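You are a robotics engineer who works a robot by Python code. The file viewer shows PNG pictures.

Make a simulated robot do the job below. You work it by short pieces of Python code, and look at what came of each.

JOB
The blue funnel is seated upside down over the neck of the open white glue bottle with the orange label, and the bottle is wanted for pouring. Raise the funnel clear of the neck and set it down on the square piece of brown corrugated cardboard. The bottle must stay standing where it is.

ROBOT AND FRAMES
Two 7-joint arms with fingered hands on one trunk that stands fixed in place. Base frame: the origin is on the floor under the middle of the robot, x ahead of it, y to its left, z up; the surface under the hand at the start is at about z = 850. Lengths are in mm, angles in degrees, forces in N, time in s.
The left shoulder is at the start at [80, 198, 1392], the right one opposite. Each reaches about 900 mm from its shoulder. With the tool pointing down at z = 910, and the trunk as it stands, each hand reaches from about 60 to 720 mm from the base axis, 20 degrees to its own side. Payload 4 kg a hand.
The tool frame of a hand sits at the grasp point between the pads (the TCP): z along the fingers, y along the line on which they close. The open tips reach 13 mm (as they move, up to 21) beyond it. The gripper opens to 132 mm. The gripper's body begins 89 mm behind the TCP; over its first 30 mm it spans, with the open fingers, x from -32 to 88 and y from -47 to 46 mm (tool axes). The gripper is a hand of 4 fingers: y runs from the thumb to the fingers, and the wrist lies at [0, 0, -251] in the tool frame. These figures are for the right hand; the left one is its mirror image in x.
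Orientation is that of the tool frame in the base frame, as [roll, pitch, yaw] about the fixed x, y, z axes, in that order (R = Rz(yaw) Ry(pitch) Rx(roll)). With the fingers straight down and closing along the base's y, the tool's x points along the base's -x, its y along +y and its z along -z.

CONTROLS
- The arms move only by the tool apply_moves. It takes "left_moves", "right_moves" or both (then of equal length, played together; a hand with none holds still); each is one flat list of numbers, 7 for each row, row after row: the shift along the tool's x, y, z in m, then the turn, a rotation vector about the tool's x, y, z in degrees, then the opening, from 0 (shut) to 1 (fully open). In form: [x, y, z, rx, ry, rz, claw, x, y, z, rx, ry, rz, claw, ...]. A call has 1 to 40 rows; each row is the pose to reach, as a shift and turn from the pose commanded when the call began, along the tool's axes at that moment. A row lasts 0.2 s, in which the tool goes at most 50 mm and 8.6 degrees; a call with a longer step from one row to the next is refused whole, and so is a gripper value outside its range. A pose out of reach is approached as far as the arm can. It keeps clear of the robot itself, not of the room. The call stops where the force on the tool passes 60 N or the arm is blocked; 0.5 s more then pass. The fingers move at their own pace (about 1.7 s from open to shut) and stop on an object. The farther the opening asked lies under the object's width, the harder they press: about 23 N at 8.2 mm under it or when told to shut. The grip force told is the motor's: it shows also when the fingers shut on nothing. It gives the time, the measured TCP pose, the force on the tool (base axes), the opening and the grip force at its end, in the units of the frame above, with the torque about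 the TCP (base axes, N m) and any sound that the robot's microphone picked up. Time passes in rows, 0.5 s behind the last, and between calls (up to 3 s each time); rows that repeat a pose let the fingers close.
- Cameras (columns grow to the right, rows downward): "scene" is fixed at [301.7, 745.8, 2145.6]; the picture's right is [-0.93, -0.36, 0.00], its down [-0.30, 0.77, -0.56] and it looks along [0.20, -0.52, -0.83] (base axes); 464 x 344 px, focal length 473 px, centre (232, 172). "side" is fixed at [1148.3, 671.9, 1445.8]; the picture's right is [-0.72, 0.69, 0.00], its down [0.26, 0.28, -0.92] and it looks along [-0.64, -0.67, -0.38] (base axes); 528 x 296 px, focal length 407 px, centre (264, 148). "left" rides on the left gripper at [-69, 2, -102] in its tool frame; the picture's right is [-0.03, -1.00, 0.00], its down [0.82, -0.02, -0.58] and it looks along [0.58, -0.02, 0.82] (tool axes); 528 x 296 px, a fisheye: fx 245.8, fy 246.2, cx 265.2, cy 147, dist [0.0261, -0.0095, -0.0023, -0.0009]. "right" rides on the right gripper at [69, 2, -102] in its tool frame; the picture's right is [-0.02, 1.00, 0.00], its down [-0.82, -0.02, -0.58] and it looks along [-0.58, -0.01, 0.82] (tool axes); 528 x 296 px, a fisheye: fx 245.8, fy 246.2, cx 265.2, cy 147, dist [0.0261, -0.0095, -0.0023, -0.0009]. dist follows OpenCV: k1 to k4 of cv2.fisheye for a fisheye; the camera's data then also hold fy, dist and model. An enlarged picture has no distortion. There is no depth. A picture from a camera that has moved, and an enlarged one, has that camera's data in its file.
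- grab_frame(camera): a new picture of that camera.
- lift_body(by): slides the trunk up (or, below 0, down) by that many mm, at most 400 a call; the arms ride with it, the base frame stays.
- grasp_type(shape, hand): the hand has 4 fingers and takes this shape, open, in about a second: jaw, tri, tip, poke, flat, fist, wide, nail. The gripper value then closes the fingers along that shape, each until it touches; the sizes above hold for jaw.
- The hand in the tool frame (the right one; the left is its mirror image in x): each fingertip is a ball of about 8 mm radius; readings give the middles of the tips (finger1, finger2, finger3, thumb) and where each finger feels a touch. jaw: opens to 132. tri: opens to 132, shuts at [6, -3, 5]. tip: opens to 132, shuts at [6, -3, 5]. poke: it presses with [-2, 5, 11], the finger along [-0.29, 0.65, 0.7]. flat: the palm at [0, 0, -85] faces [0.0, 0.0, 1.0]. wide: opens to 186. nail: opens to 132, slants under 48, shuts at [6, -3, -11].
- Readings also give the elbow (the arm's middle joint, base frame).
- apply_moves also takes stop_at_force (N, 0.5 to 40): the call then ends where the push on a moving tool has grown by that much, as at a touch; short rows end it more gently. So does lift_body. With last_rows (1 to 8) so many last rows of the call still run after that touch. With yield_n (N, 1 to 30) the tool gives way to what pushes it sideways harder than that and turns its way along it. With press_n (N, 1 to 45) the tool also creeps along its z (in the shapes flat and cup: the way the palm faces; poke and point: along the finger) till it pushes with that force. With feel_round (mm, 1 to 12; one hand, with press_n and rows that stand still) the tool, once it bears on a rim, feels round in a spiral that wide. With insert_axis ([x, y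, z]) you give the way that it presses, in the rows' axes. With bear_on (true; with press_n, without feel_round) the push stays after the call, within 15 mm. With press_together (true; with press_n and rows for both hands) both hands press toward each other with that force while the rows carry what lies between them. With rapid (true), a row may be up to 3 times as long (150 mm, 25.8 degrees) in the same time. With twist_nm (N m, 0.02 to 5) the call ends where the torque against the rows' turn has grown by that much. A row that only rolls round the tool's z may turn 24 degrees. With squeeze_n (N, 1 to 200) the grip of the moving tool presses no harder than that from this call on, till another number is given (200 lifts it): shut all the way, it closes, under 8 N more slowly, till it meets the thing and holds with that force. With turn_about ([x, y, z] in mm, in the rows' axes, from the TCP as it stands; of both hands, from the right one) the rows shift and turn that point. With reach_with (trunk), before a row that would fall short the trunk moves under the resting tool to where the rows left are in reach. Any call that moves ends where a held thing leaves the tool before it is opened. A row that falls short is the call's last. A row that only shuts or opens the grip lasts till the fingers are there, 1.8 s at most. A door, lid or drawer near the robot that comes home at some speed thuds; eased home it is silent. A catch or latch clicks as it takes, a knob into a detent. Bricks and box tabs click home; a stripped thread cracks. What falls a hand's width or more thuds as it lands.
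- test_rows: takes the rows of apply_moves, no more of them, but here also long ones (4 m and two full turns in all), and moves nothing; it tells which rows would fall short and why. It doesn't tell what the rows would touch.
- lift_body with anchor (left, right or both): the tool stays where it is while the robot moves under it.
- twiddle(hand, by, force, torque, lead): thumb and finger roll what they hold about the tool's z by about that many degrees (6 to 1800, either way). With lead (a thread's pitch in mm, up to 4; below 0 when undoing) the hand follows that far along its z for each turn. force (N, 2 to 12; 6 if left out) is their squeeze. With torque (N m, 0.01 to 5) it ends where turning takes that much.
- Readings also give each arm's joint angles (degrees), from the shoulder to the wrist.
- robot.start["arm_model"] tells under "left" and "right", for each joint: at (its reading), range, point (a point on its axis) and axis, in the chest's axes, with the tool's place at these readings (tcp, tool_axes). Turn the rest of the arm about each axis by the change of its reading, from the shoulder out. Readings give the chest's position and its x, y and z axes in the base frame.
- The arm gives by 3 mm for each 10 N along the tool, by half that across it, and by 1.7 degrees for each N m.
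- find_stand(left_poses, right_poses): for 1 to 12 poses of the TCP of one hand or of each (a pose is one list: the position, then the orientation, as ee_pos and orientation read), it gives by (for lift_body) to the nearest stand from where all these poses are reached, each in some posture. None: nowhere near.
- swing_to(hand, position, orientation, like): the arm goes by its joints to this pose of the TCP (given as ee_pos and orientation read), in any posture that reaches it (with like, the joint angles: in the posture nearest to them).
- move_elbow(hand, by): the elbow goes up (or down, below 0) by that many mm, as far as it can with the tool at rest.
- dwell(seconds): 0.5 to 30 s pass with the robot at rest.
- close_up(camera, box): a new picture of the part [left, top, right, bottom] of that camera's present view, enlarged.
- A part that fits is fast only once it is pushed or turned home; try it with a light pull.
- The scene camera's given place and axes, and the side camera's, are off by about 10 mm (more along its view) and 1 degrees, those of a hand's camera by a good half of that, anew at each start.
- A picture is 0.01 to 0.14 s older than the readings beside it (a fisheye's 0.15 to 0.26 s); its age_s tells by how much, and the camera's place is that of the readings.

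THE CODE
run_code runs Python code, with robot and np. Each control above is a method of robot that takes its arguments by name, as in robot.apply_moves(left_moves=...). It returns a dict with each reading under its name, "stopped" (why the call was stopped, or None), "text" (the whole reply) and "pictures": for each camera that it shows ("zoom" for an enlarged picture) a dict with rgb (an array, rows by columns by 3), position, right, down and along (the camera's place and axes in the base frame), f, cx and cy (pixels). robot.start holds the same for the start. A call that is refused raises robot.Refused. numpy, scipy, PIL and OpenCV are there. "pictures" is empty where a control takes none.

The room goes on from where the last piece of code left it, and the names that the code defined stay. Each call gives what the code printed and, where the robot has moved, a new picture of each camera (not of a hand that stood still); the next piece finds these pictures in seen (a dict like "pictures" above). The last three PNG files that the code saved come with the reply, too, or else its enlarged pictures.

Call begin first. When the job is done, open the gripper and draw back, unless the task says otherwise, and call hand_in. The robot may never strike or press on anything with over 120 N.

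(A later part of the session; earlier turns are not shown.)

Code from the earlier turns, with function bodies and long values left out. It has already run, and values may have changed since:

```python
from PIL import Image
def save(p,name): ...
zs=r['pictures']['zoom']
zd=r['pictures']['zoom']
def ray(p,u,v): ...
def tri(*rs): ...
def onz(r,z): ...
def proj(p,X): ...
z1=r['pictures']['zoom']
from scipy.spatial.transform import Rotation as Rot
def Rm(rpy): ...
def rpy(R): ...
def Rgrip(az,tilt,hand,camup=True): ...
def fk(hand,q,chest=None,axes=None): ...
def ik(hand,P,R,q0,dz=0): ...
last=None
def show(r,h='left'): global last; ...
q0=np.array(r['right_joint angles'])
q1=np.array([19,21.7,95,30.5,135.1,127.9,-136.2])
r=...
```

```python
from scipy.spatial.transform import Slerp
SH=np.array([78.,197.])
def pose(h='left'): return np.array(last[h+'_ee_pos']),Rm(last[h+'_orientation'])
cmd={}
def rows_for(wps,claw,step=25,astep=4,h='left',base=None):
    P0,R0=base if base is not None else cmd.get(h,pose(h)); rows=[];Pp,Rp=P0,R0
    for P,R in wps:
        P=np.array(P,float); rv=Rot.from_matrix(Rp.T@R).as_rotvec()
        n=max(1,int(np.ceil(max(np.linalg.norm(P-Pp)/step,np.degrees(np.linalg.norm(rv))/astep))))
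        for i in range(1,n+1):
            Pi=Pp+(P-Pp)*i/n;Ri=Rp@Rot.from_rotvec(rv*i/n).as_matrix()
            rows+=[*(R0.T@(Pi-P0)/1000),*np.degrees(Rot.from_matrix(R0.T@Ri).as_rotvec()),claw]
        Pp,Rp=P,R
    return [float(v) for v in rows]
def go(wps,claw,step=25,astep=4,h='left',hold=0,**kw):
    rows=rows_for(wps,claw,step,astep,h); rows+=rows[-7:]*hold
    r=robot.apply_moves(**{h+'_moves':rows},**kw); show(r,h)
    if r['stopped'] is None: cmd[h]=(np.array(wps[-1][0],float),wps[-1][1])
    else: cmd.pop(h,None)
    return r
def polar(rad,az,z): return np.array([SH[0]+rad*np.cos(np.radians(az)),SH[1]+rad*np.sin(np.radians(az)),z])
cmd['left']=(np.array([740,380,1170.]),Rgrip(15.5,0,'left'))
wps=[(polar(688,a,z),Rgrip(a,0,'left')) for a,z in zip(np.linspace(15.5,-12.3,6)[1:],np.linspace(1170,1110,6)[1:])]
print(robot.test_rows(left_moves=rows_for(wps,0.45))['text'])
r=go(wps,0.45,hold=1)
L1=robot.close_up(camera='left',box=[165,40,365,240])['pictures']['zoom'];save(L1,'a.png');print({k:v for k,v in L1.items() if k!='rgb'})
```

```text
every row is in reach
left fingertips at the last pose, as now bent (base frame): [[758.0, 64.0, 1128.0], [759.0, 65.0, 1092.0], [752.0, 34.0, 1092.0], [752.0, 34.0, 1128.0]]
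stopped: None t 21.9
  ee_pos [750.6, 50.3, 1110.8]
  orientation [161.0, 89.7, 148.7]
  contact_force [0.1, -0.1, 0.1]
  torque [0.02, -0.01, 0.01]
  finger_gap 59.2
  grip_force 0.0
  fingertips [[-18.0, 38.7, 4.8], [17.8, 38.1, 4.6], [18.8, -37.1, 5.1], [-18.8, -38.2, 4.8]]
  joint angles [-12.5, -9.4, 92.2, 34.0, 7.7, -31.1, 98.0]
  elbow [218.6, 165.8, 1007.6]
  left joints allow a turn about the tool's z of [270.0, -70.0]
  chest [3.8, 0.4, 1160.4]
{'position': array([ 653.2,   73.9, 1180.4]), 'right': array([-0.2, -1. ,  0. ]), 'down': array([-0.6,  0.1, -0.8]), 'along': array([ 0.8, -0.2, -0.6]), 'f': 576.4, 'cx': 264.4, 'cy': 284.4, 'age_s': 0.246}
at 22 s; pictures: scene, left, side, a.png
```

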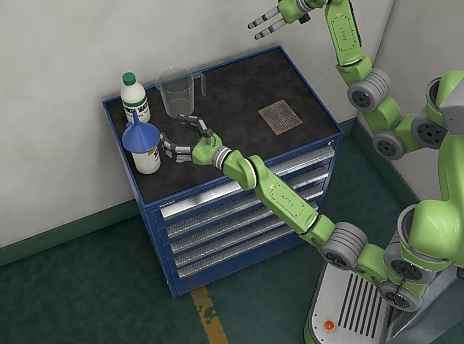

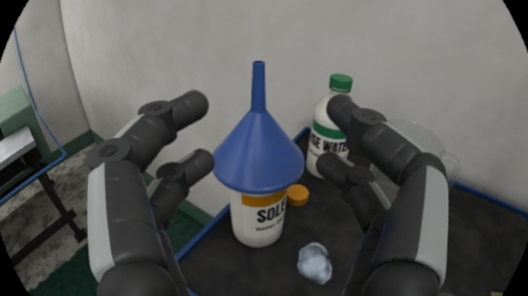

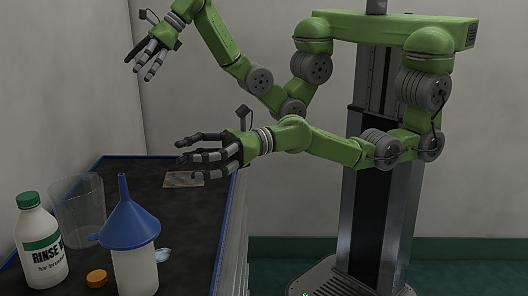

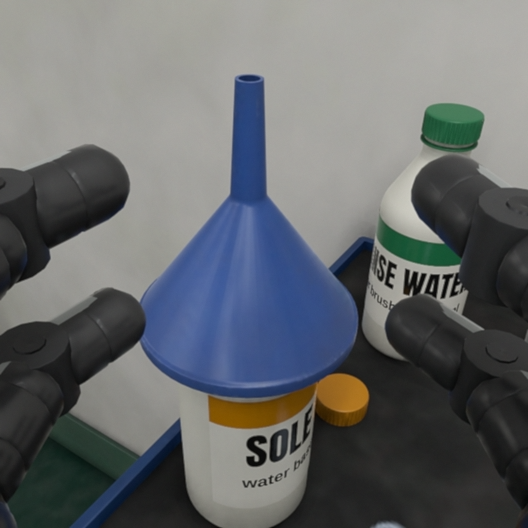

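```python
from PIL import ImageDraw
def tipsW(h='left'):
    P,R=pose(h); return [P+R@np.array(t) for t in last[h+'_fingertips']]
def overlay(p,pts,name,rad=8,sc=2):
    im=Image.fromarray(p['rgb']).resize((p['rgb'].shape[1]*sc,p['rgb'].shape[0]*sc),Image.BICUBIC);d=ImageDraw.Draw(im)
    for X in pts:
        u,v=proj(p,X);rr=rad*p['f']/((np.array(X)-p['position'])@p['along'])
        d.ellipse([(u-rr)*sc,(v-rr)*sc,(u+rr)*sc,(v+rr)*sc],outline=(255,0,0))
    im.save(name)
T1=tipsW();print(T1,[proj(L1,t) for t in T1])
overlay(L1,T1,'a.png')
S1=robot.close_up(camera='side',box=[95,120,245,215])['pictures']['zoom'];overlay(S1,T1,'b.png')
C1=robot.close_up(camera='scene',box=[115,100,205,168])['pictures']['zoom'];overlay(C1,T1,'c.png')
print('tip',tri(ray(L1,249.5,78),ray(zd,245.5,49)),tri(ray(L1,249.5,78),ray(zs,164,136)))
print('junction',tri(ray(L1,249,198),ray(z1,253,87)))
print([proj(S1,t)*2 for t in T1],[proj(C1,t)*2 for t in T1])
```

```text
[array([ 763.6,   87. , 1128.8]), array([ 763.1,   86.6, 1093. ]), array([ 747.6,   13. , 1091.9]), array([ 747.2,   11.9, 1129.5])] [array([ 75. , 184.3]), array([102.5, 324.3]), array([419.8, 331.9]), array([459.5, 189.1])]
tip (array([ 879.2,   26. , 1119.8]), [np.float64(5.788489779002029), np.float64(5.78848977900196)]) (array([ 885.6,   21.9, 1116.6]), [np.float64(6.719752319466914), np.float64(6.7197523194670605)])
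junction (array([ 878.3,   25.9, 1067.8]), [np.float64(5.382247668214413), np.float64(5.3822476682141325)])
[array([688.1, 274.5]), array([696.1, 380.4]), array([604.9, 294.5]), array([595. , 187.5])] [array([479.9, 407.3]), array([498.4, 486.4]), array([663.4, 309.2]), array([653.7, 220.7])]
at 22 s; pictures: a.png, b.png, c.png
```

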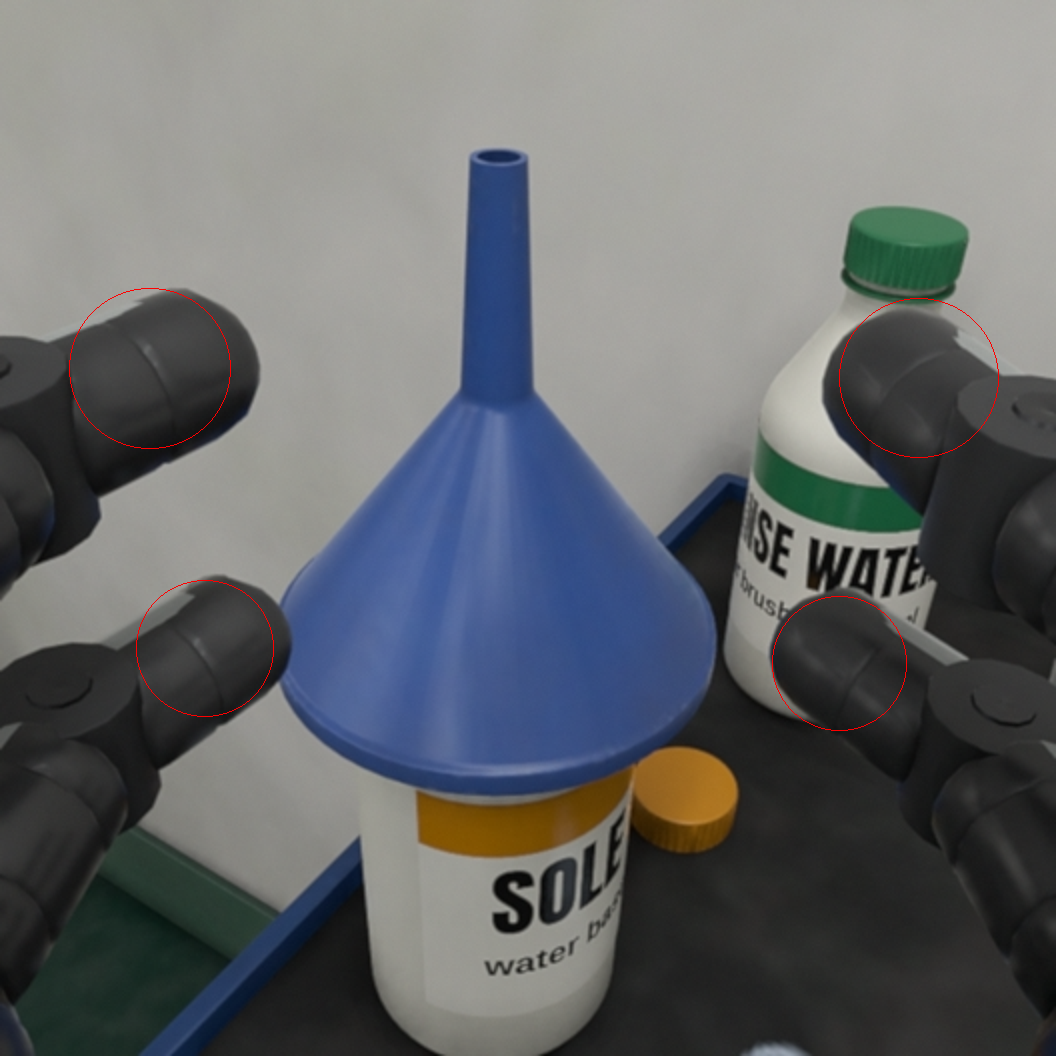

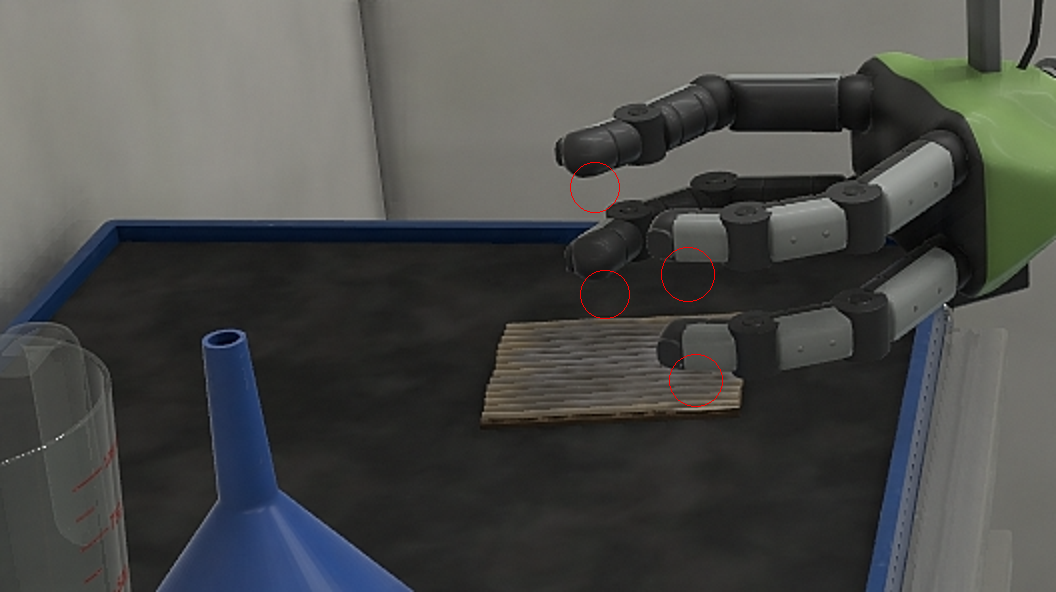

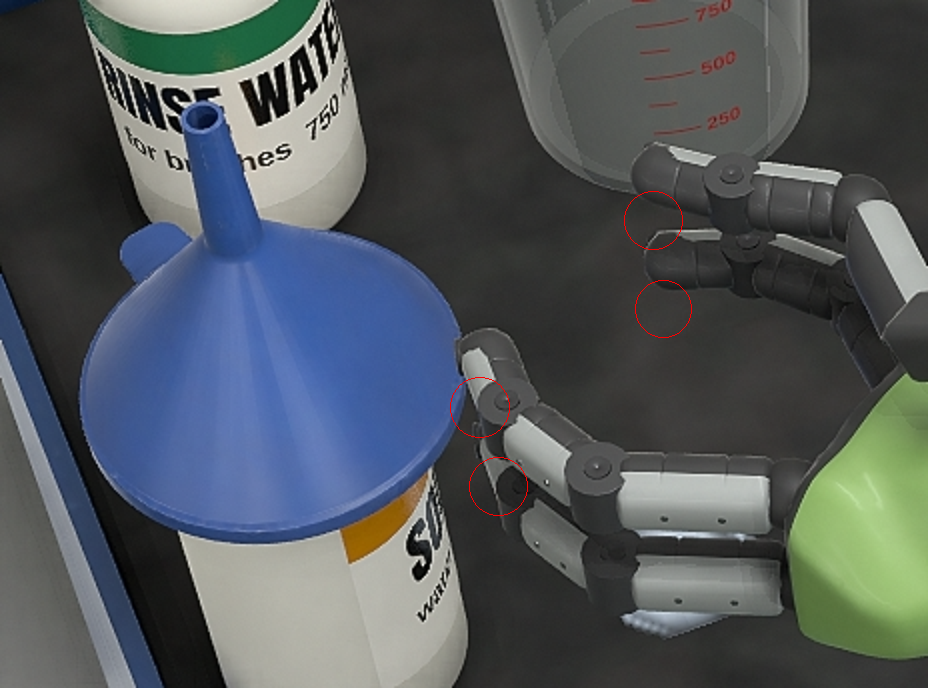

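```python
def rS(u,v): return ray(S1,(u+10)/2,(v+37)/2)
def rC(u,v): return ray(C1,(u-8)/2,(v+48)/2)
def rL(p,u,v): return ray(p,(u-7)/2,v/2)
print('top',tri(rS(224,339),rC(203,117),rL(L1,499,157)),tri(rS(224,339),rL(L1,499,157)),tri(rC(203,117),rL(L1,499,157)))
print('junction',tri(rS(247,497),rC(234,243),rL(L1,497,392)))
top=tri(rS(224,339),rC(203,117),rL(L1,499,157))[0]
dep=(top-L1['position'])@L1['along']; print('top dia',29*dep/L1['f'])
ju=tri(rS(247,497),rC(234,243),rL(L1,497,392))[0]; dep=(ju-L1['position'])@L1['along']; print('ju dia',35.5*dep/L1['f'])
# rim
def circ(c,r,n=72): return [np.array(c)+r*np.array([np.cos(a),np.sin(a),0]) for a in np.linspace(0,2*np.pi,n)]
def draw(p,curves,name,sc=2,off=(0,0)):
    im=Image.fromarray(p['rgb']).resize((p['rgb'].shape[1]*sc,p['rgb'].shape[0]*sc),Image.BICUBIC);d=ImageDraw.Draw(im)
    for c in curves: d.line([tuple(proj(p,X)*sc+off) for X in c],fill=(255,0,0))
    im.save(name)
cs=[circ(top,6),circ(ju,8.5),circ([ju[0],ju[1],987],57),circ([ju[0],ju[1],852],40)]
draw(L1,cs,'a.png',off=(7,0));draw(C1,cs,'b.png',off=(8,-48))
```

```text
top (array([ 881.7,   29.6, 1114.7]), [np.float64(0.7568233795269891), np.float64(0.8238858047534515), np.float64(0.9325160864806753)]) (array([ 881. ,   29.4, 1114.5]), [np.float64(0.6216652183638304), np.float64(0.6216652183638888)]) (array([ 883.3,   29. , 1113.4]), [np.float64(0.2596444057475217), np.float64(0.25964440574739867)])
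junction (array([ 881.5,   30.6, 1062.6]), [np.float64(1.16633343650603), np.float64(1.6284576288270687), np.float64(0.803727281132706)])
top dia 11.43847945239055
ju dia 15.846705724867332
at 22 s; pictures: a.png, b.png
```

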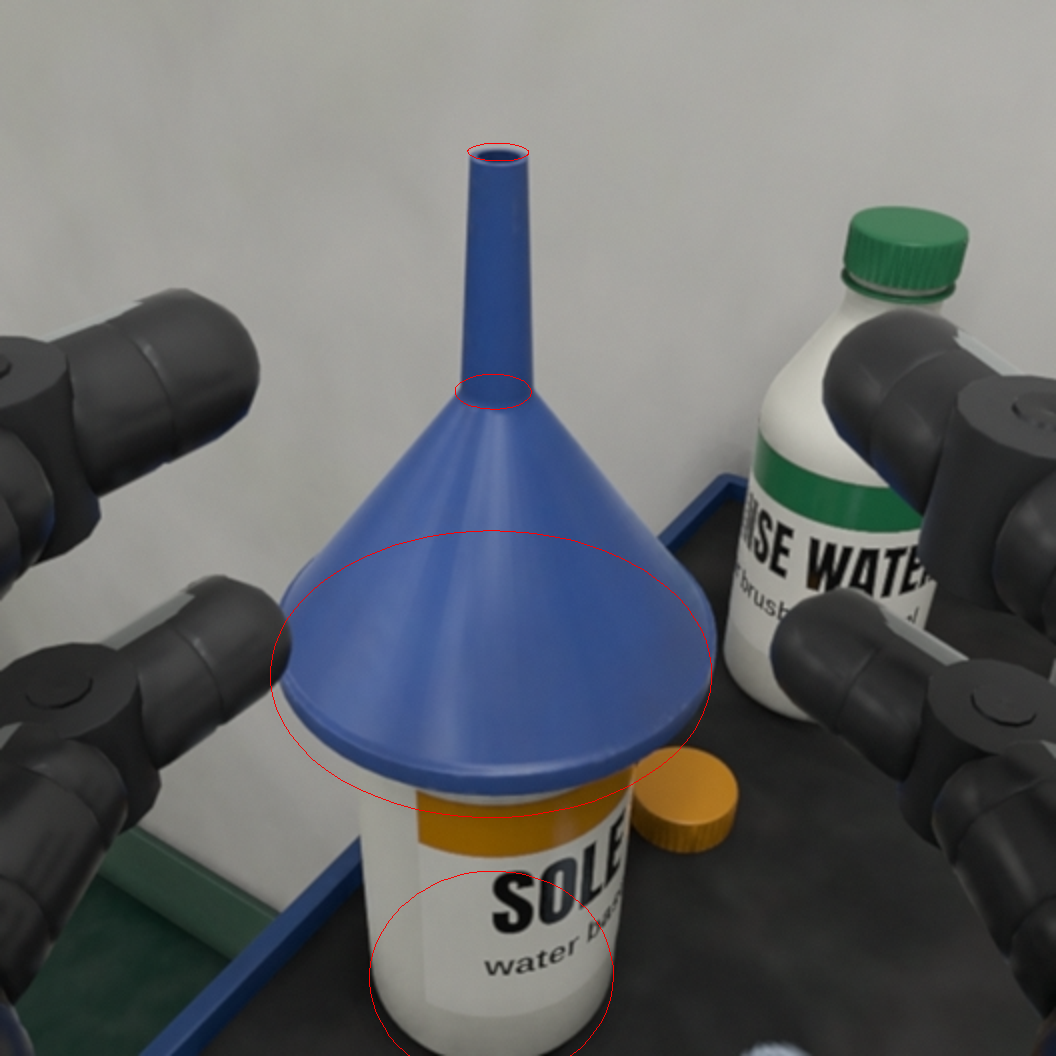

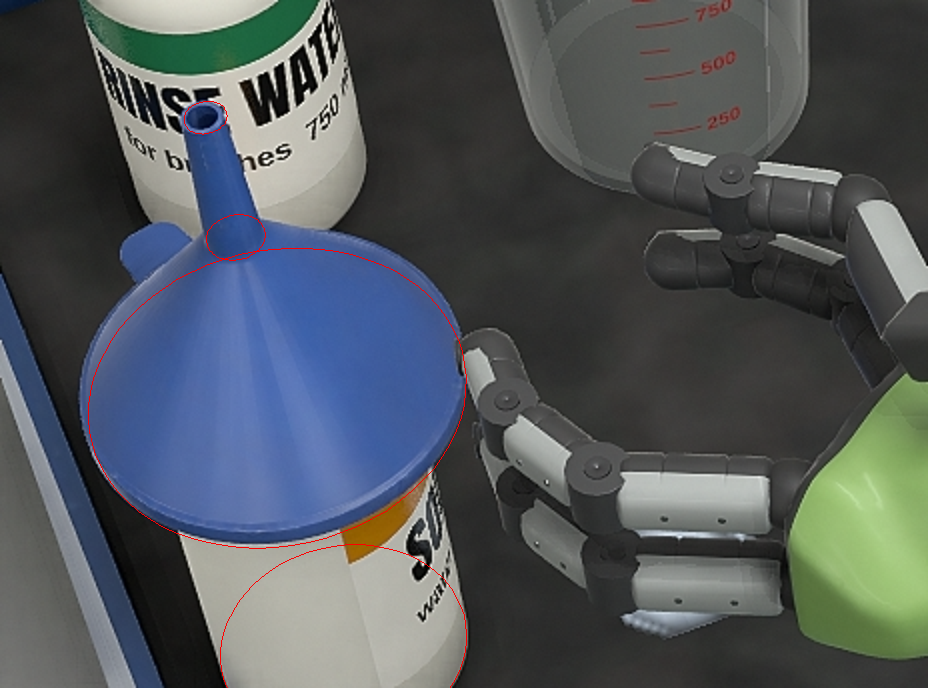

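```python
AZ=-11.8;RG=Rgrip(AZ,0,'left');D=RG[:,2]
SP=np.array([881.8,29.7,1088.5])
r=go([(SP-D*35,RG)],0.36,step=12,hold=2)
L2=robot.close_up(camera='left',box=[185,40,345,200])['pictures']['zoom']
S2=robot.close_up(camera='side',box=[95,140,205,215])['pictures']['zoom']
T2=tipsW();overlay(L2,T2,'a.png');overlay(S2,T2,'b.png')
print([proj(L2,t)*2 for t in T2],proj(L2,top)*2,proj(L2,ju)*2)
print([proj(S2,t)*2 for t in T2],proj(S2,top)*2,proj(S2,ju)*2)
```

```text
stopped: None t 24.3
  ee_pos [848.4, 37.3, 1089.4]
  orientation [-127.6, 89.8, -139.5]
  contact_force [0.3, -0.6, 0.3]
  mean force [0.31, -0.01, 0.29]
  torque [0.0, 0.0, 0.02]
  finger_gap 46.8
  grip_force 0.1
  fingertips [[-18.1, 31.7, 6.0], [18.0, 31.5, 5.5], [18.7, -31.5, 5.5], [-18.0, -31.3, 5.3]]
  joint angles [-11.7, 20.6, 67.6, 19.3, 5.7, -20.2, 94.7]
  elbow [303.9, 151.8, 1033.4]
  left joints allow a turn about the tool's z of [270.0, -80.0]
  chest [4.0, 0.2, 1160.5]
[array([126.6, 434.2]), array([179. , 799.2]), array([859.1, 819.3]), array([930.2, 459.2])] [541.2 239.3] [517.3 707.7]
[array([481.9, 376.5]), array([501.9, 515.9]), array([423.8, 405.1]), array([406.3, 269.7])] [312.  321.7] [344.8 523.2]
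at 24 s; pictures: scene, left, side, a.png, b.png
```

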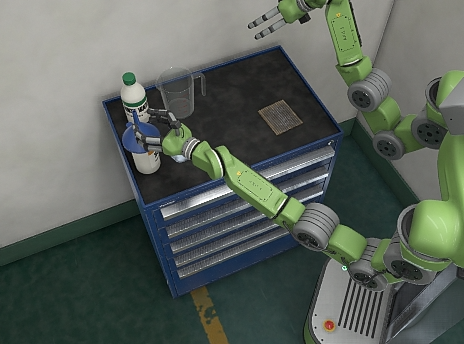

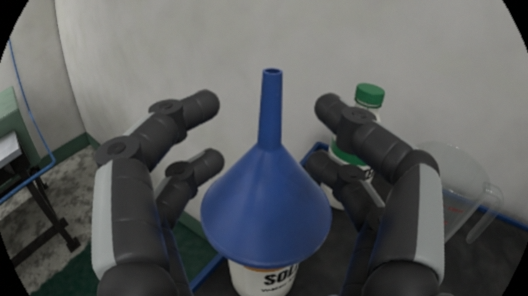

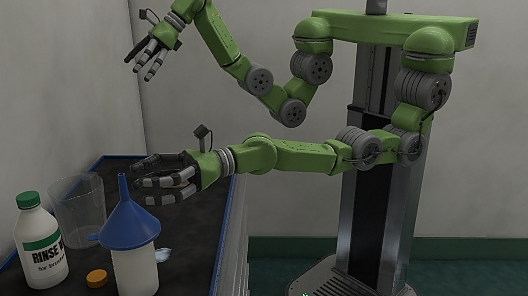

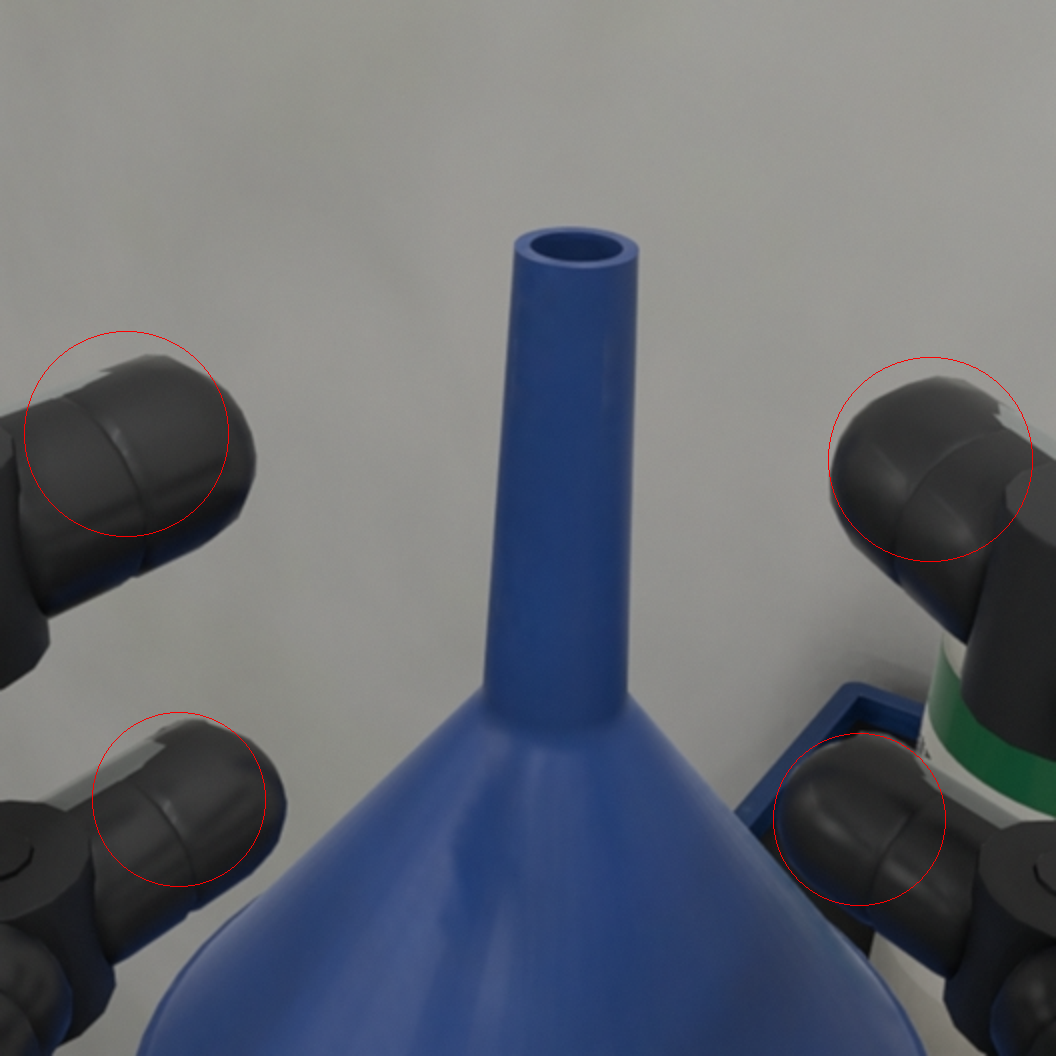

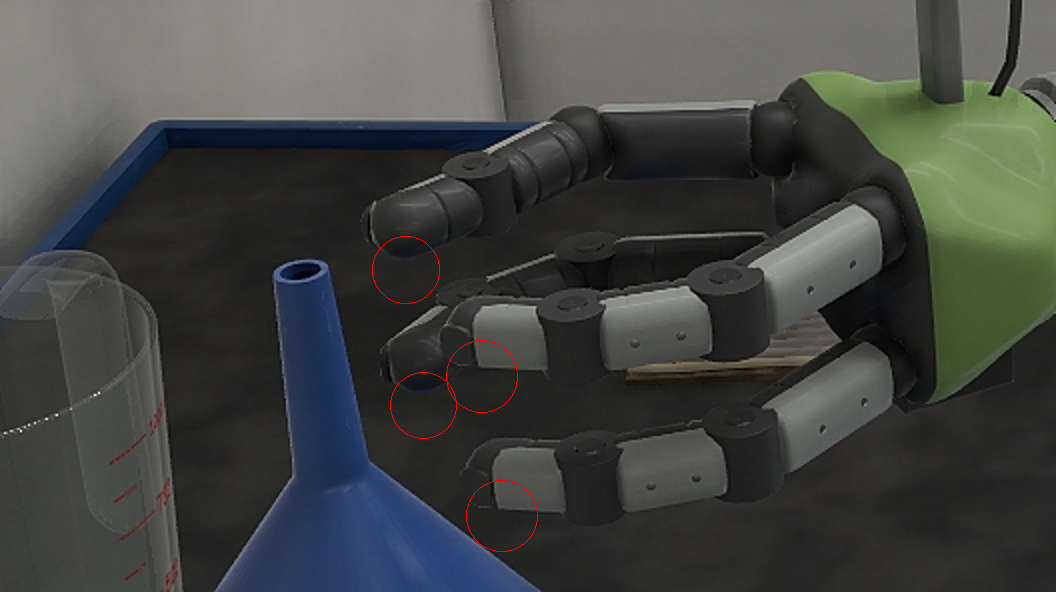

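```python
t2=tri(ray(L2,(576-13)/2,(247-15)/2),ray(S2,(301+7)/2,(271+47)/2));print(t2)
j2=tri(ray(L2,(556-10)/2,(703-5)/2),ray(S2,(331+7)/2,(474+47)/2));print(j2)
SP=np.r_[(t2[0][:2]+j2[0][:2])/2,1088.3]; 
print(SP, last['left_ee_pos']-cmd['left'][0])
err=np.array(last['left_ee_pos'])-cmd['left'][0]
r=go([(SP-D*5.3-err,RG)],0.27,step=6,hold=2,stop_at_force=4)
L3=robot.close_up(camera='left',box=[185,50,345,210])['pictures']['zoom']
S3=robot.close_up(camera='side',box=[85,145,185,215])['pictures']['zoom']
C3=robot.close_up(camera='scene',box=[105,90,185,150])['pictures']['zoom']
T3=tipsW();overlay(L3,T3,'a.png');overlay(S3,[],'b.png');overlay(C3,[],'c.png');print(T3)
```

```text
(array([ 881.8,   27.7, 1115.1]), [np.float64(0.17871490294259462), np.float64(0.1787149029428787)])
(array([ 882. ,   27.5, 1062.5]), [np.float64(0.5743990504777736), np.float64(0.574399050477678)])
[ 881.9   27.6 1088.3] [0.9 0.4 0.9]
stopped: None t 26.8
  ee_pos [877.2, 28.9, 1085.6]
  orientation [-127.1, 89.7, -139.0]
  contact_force [0.6, -0.7, -0.7]
  mean force [0.31, -0.02, 0.16]
  torque [-0.03, -0.01, -0.03]
  finger_gap 35.4
  grip_force 0.0
  fingertips [[-18.5, 24.8, 4.9], [18.7, 24.8, 5.0], [17.8, -24.5, 5.2], [-18.0, -25.7, 5.8]]
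  joint angles [-12.0, 30.7, 58.2, 15.5, 3.9, -16.7, 94.7]
  elbow [327.8, 142.8, 1050.1]
  left joints allow a turn about the tool's z of [270.0, -80.0]
  chest [4.1, -0.8, 1160.2]
[array([ 887.2,   52.2, 1104. ]), array([ 887.1,   52.1, 1066.8]), array([ 877.2,    3.8, 1067.9]), array([ 877.6,    2.6, 1103.7])]
at 27 s; pictures: scene, left, side, a.png, b.png, c.png
```

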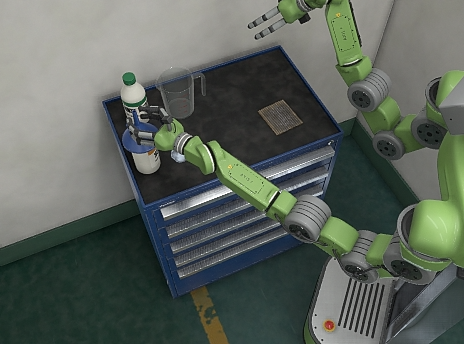

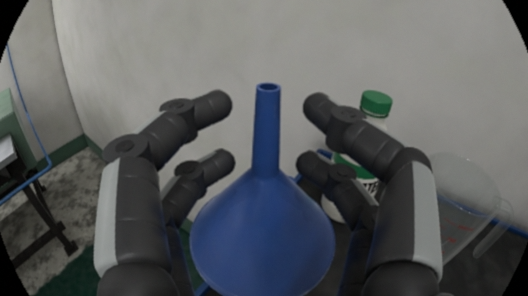

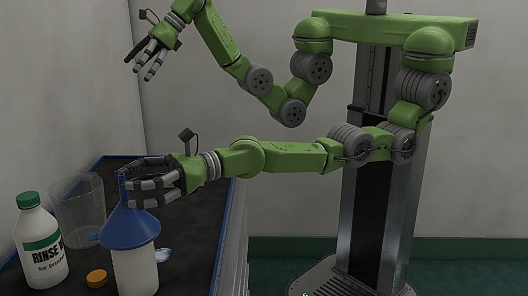

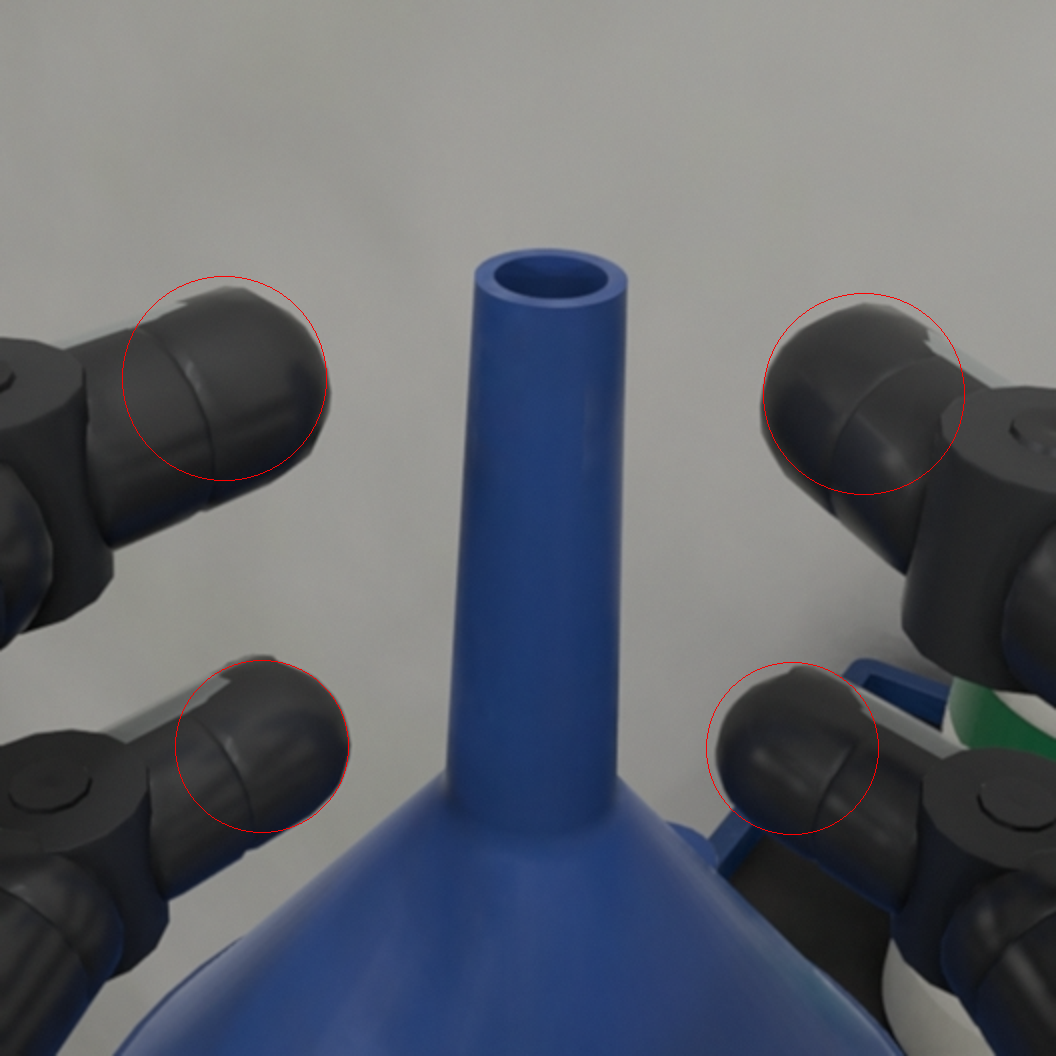

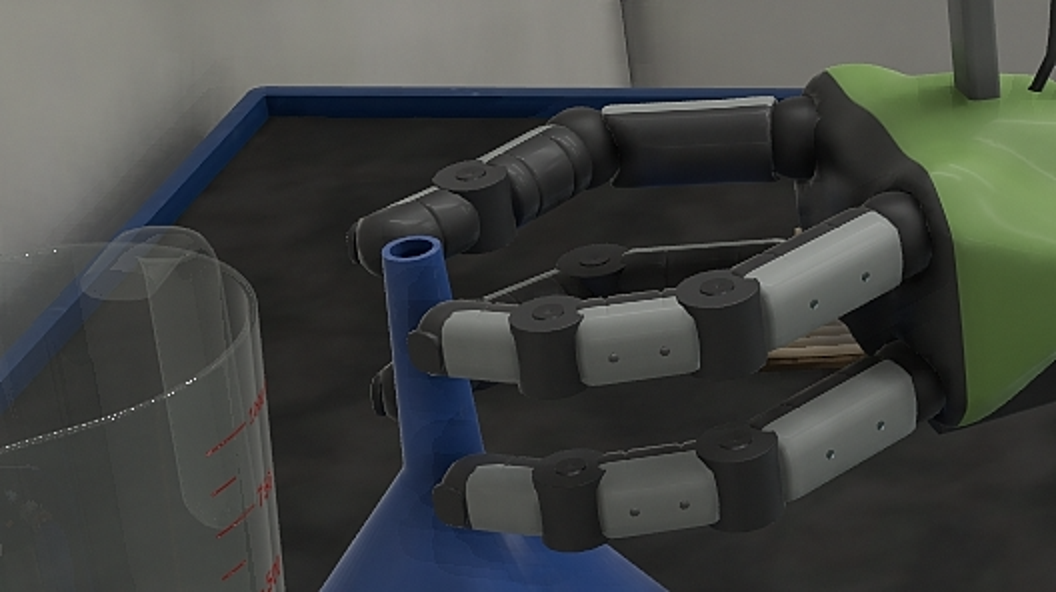

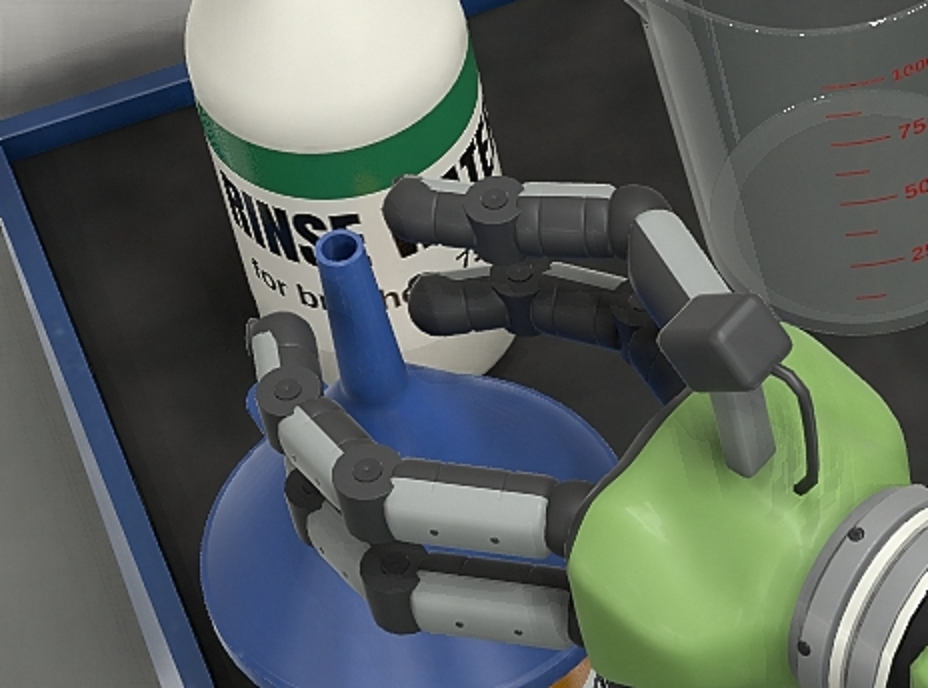

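```python
Pc=cmd['left'][0]+[0,0,2.5]
r=go([(Pc,RG)],0.2,hold=2)
r=go([(Pc,RG)],0.0,hold=4,squeeze_n=7)
print(r['text'])
L4=robot.close_up(camera='left',box=[185,50,345,210])['pictures']['zoom']
S4=robot.close_up(camera='side',box=[85,145,185,215])['pictures']['zoom']
overlay(L4,[],'a.png');overlay(S4,[],'b.png')
```

```text
stopped: None t 27.7
  ee_pos [876.8, 28.1, 1088.7]
  orientation [-127.6, 89.6, -139.5]
  contact_force [-0.7, -0.2, -0.2]
  mean force [0.42, -0.43, 0.25]
  torque [0.03, -0.01, 0.01]
  finger_gap 25.8
  grip_force 0.1
  fingertips [[-18.2, 21.6, 4.7], [18.0, 21.0, 4.5], [17.7, -21.2, 4.9], [-17.7, -20.7, 5.0]]
  joint angles [-12.0, 31.0, 58.2, 15.5, 3.9, -16.9, 94.8]
  elbow [331.4, 144.8, 1050.5]
  left joints allow a turn about the tool's z of [270.0, -80.0]
  chest [4.1, -0.8, 1160.2]
stopped: None t 29.2
  ee_pos [876.9, 28.0, 1088.8]
  orientation [-119.5, 89.8, -131.3]
  contact_force [0.6, -0.3, 0.5]
  mean force [0.26, -0.12, 0.16]
  torque [-0.02, -0.02, 0.02]
  finger_gap 11.3
  grip_force 6.6
  fingertips [[-18.0, 14.3, 5.2], [18.2, 15.1, 5.0], [18.2, -14.1, 4.7], [-17.7, -12.7, 4.3]]
  joint angles [-12.0, 31.0, 58.2, 15.5, 3.9, -16.9, 94.8]
  elbow [331.4, 144.8, 1050.5]
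  left_touch [[-18.0, 7.6, 4.9], [18.8, 8.8, 5.4], [19.4, -9.6, 4.4], [-17.6, -7.0, 5.3]]
  left joints allow a turn about the tool's z of [270.0, -80.0]
  chest [4.1, -0.8, 1160.3]
time: 29.2
left_ee_pos: [876.9, 28.0, 1088.8]
left_orientation: [-119.5, 89.8, -131.3]
left_contact_force: [0.6, -0.3, 0.5]
left_mean force: [0.26, -0.12, 0.16]
left_torque: [-0.02, -0.02, 0.02]
left_finger_gap: 11.3
left_grip_force: 6.6
left_shape: jaw
left_fingertips: [[-18.0, 14.3, 5.2], [18.2, 15.1, 5.0], [18.2, -14.1, 4.7], [-17.7, -12.7, 4.3]]
left_touch: [[-18.0, 7.6, 4.9], [18.8, 8.8, 5.4], [19.4, -9.6, 4.4], [-17.6, -7.0, 5.3]]
left_joint angles: [-12.0, 31.0, 58.2, 15.5, 3.9, -16.9, 94.8]
left_elbow: [331.4, 144.8, 1050.5]
right_ee_pos: [619.4, -381.2, 1207.3]
right_orientation: [-179.7, -44.9, -18.4]
right_contact_force: [-0.1, 0.0, 0.4]
right_mean force: [0.21, -0.06, 0.02]
right_torque: [0.01, -0.02, -0.04]
right_finger_gap: 132.3
right_grip_force: 0.1
right_shape: jaw
right_fingertips: [[17.7, 74.1, 5.3], [-17.9, 74.4, 5.0], [-17.7, -74.8, 4.9], [17.4, -73.9, 4.9]]
right_joint angles: [19.2, 31.2, 92.1, 27.4, 131.1, 134.1, -140.1]
right_elbow: [277.4, -264.5, 1138.3]
left joints allow a turn about the tool's z of: [270.0, -80.0]
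trunk travel left (down, up): [-570.0, 270.0]
chest position: [4.1, -0.8, 1160.3]
chest axes: [[1.0, 0.0, -0.0032], [0.0, 1.0, 0.0009], [0.0032, -0.0009, 1.0]]
at 29 s; pictures: scene, left, side, a.png, b.png
```

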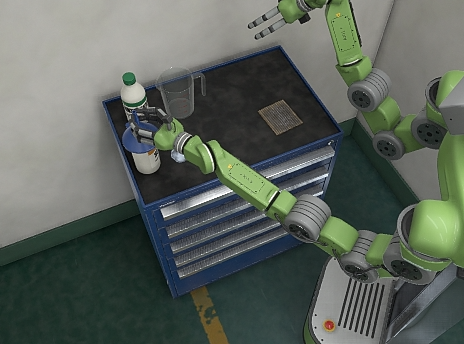

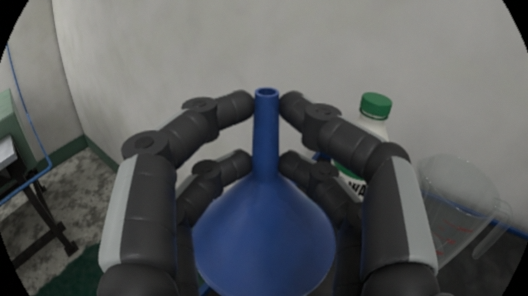

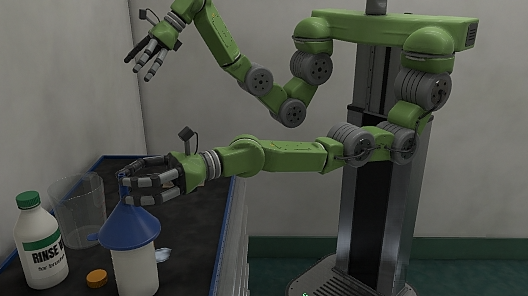

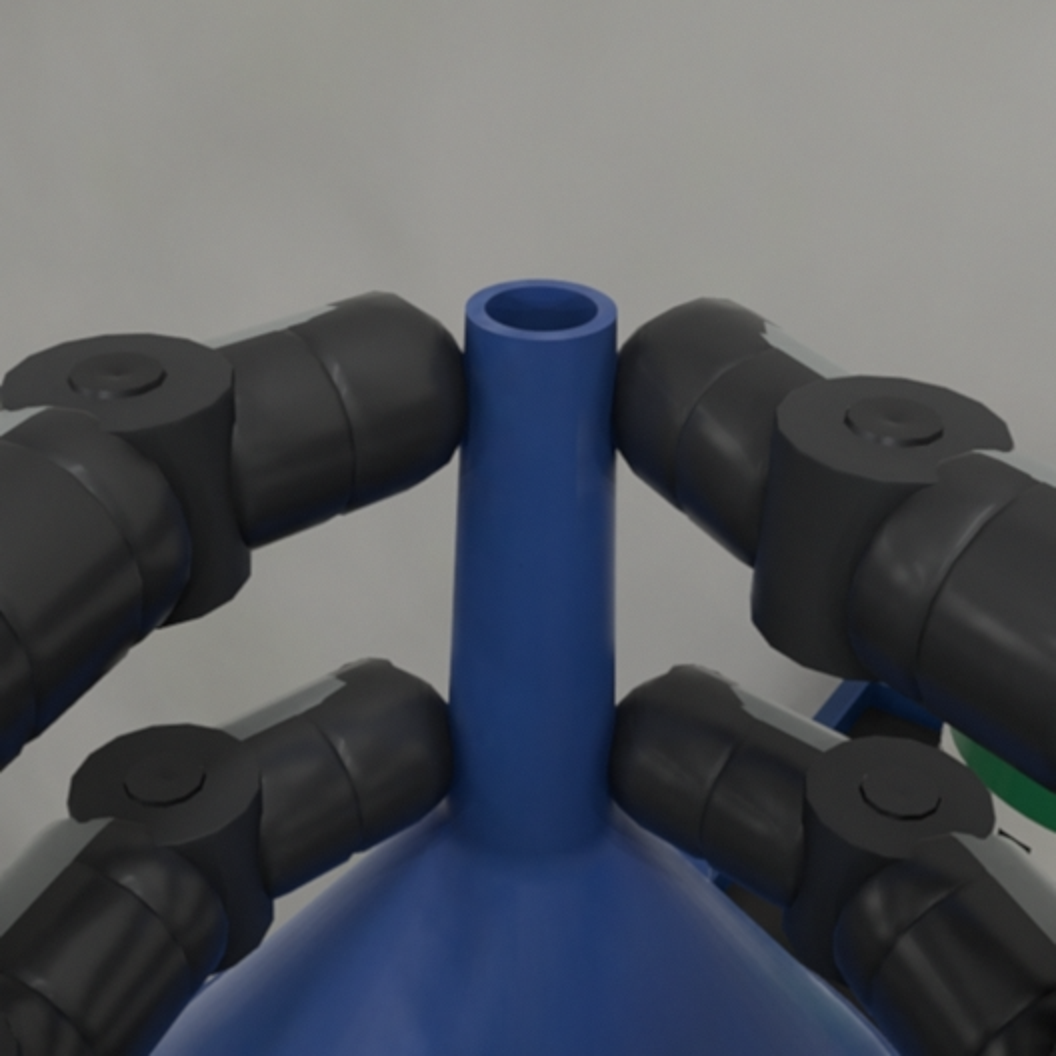

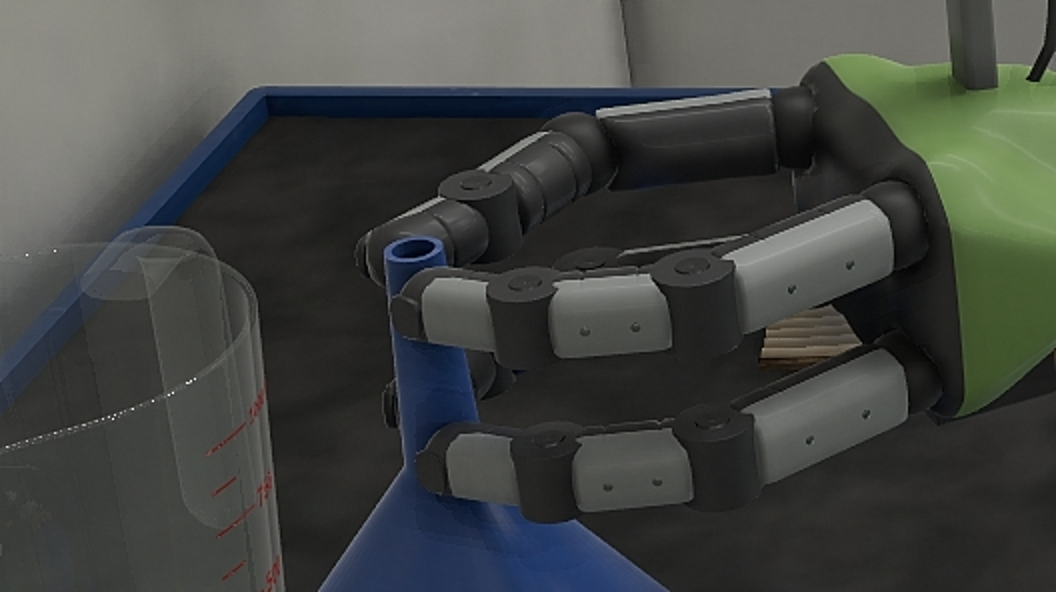

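```python
f0=robot.dwell(seconds=1.5)['left_mean force'];print(f0)
B0=robot.close_up(camera='side',box=[40,170,240,296])['pictures']['zoom']
r=go([(Pc+[0,0,12],RG)],0.0,step=2,hold=2,stop_at_force=4)
f1=robot.dwell(seconds=1.5)['left_mean force'];print(f1)
B1=robot.close_up(camera='side',box=[40,170,240,296])['pictures']['zoom']
Image.fromarray(np.vstack([B0['rgb'],B1['rgb']])).save('a.png')
```

```text
[0.23, 0.15, 0.3]
stopped: None t 32.5
  ee_pos [876.0, 27.3, 1102.4]
  orientation [-127.4, 89.7, -139.3]
  contact_force [-0.4, 0.0, -1.2]
  mean force [0.09, -0.15, 0.1]
  torque [0.01, 0.03, -0.01]
  finger_gap 11.2
  grip_force 6.7
  fingertips [[-18.0, 14.3, 5.2], [18.2, 15.1, 5.0], [18.2, -14.1, 4.7], [-17.7, -12.7, 4.3]]
  joint angles [-12.1, 32.0, 58.7, 15.2, 3.8, -18.4, 95.7]
  elbow [329.2, 143.0, 1055.9]
  left_touch [[-18.8, 9.3, 4.9], [19.2, 9.3, 4.7], [18.4, -8.4, 4.8], [-18.4, -6.9, 6.5]]
  left joints allow a turn about the tool's z of [270.0, -80.0]
  chest [4.1, -0.8, 1160.2]
[-0.02, 0.25, -0.27]
at 34 s; pictures: scene, left, side, a.png
```

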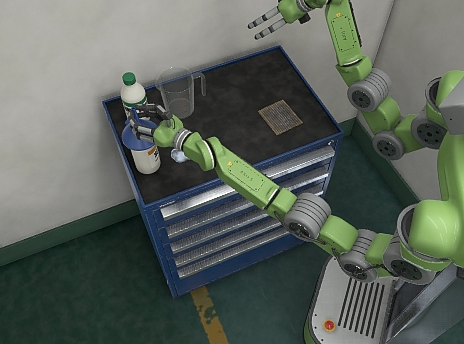

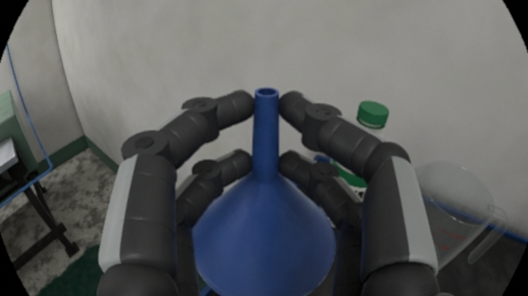

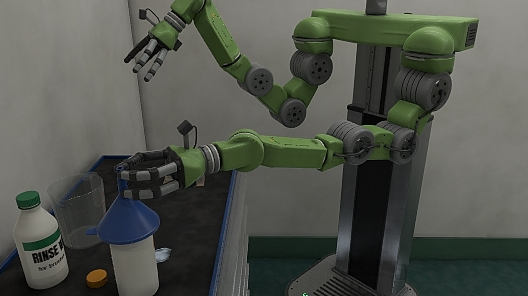

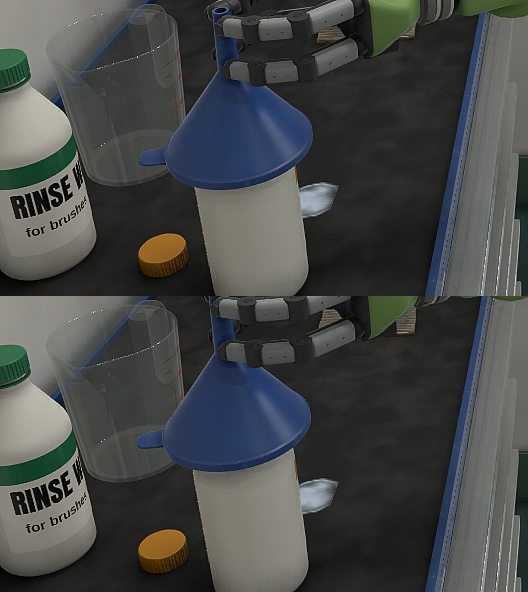

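```python
wps=[(Pc+[0,0,105],RG)]
print(robot.test_rows(left_moves=rows_for(wps,0))['text'])
r=go(wps,0.0,step=5,hold=2,stop_at_force=4)
B2=robot.close_up(camera='side',box=[20,120,260,296])['pictures']['zoom'];overlay(B2,[],'a.png')
R1=robot.close_up(camera='right',box=[185,150,325,290])['pictures']['zoom'];overlay(R1,[],'b.png')
```

```text
every row is in reach
left fingertips at the last pose, as now bent (base frame): [[884.0, 41.0, 1213.0], [884.0, 42.0, 1177.0], [878.0, 13.0, 1177.0], [878.0, 14.0, 1213.0]]
stopped: None t 38.4
  ee_pos [877.6, 29.6, 1194.5]
  orientation [-131.9, 89.7, -143.8]
  contact_force [-0.4, -1.0, -0.2]
  mean force [0.09, 0.4, -0.38]
  torque [0.02, -0.03, 0.0]
  finger_gap 11.4
  grip_force 6.4
  fingertips [[-18.0, 14.3, 5.2], [17.7, 13.7, 5.4], [18.4, -15.0, 4.5], [-17.9, -11.6, 5.3]]
  joint angles [-11.9, 41.1, 60.8, 12.7, 7.2, -28.5, 97.5]
  elbow [342.9, 141.0, 1102.4]
  left_touch [[-18.0, 7.9, 4.5], [18.7, 8.8, 4.9], [18.7, -9.2, 5.8], [-18.2, -7.2, 5.1]]
  left joints allow a turn about the tool's z of [270.0, -70.0]
  chest [4.3, -0.8, 1160.2]
at 38 s; pictures: scene, left, side, a.png, b.png
```

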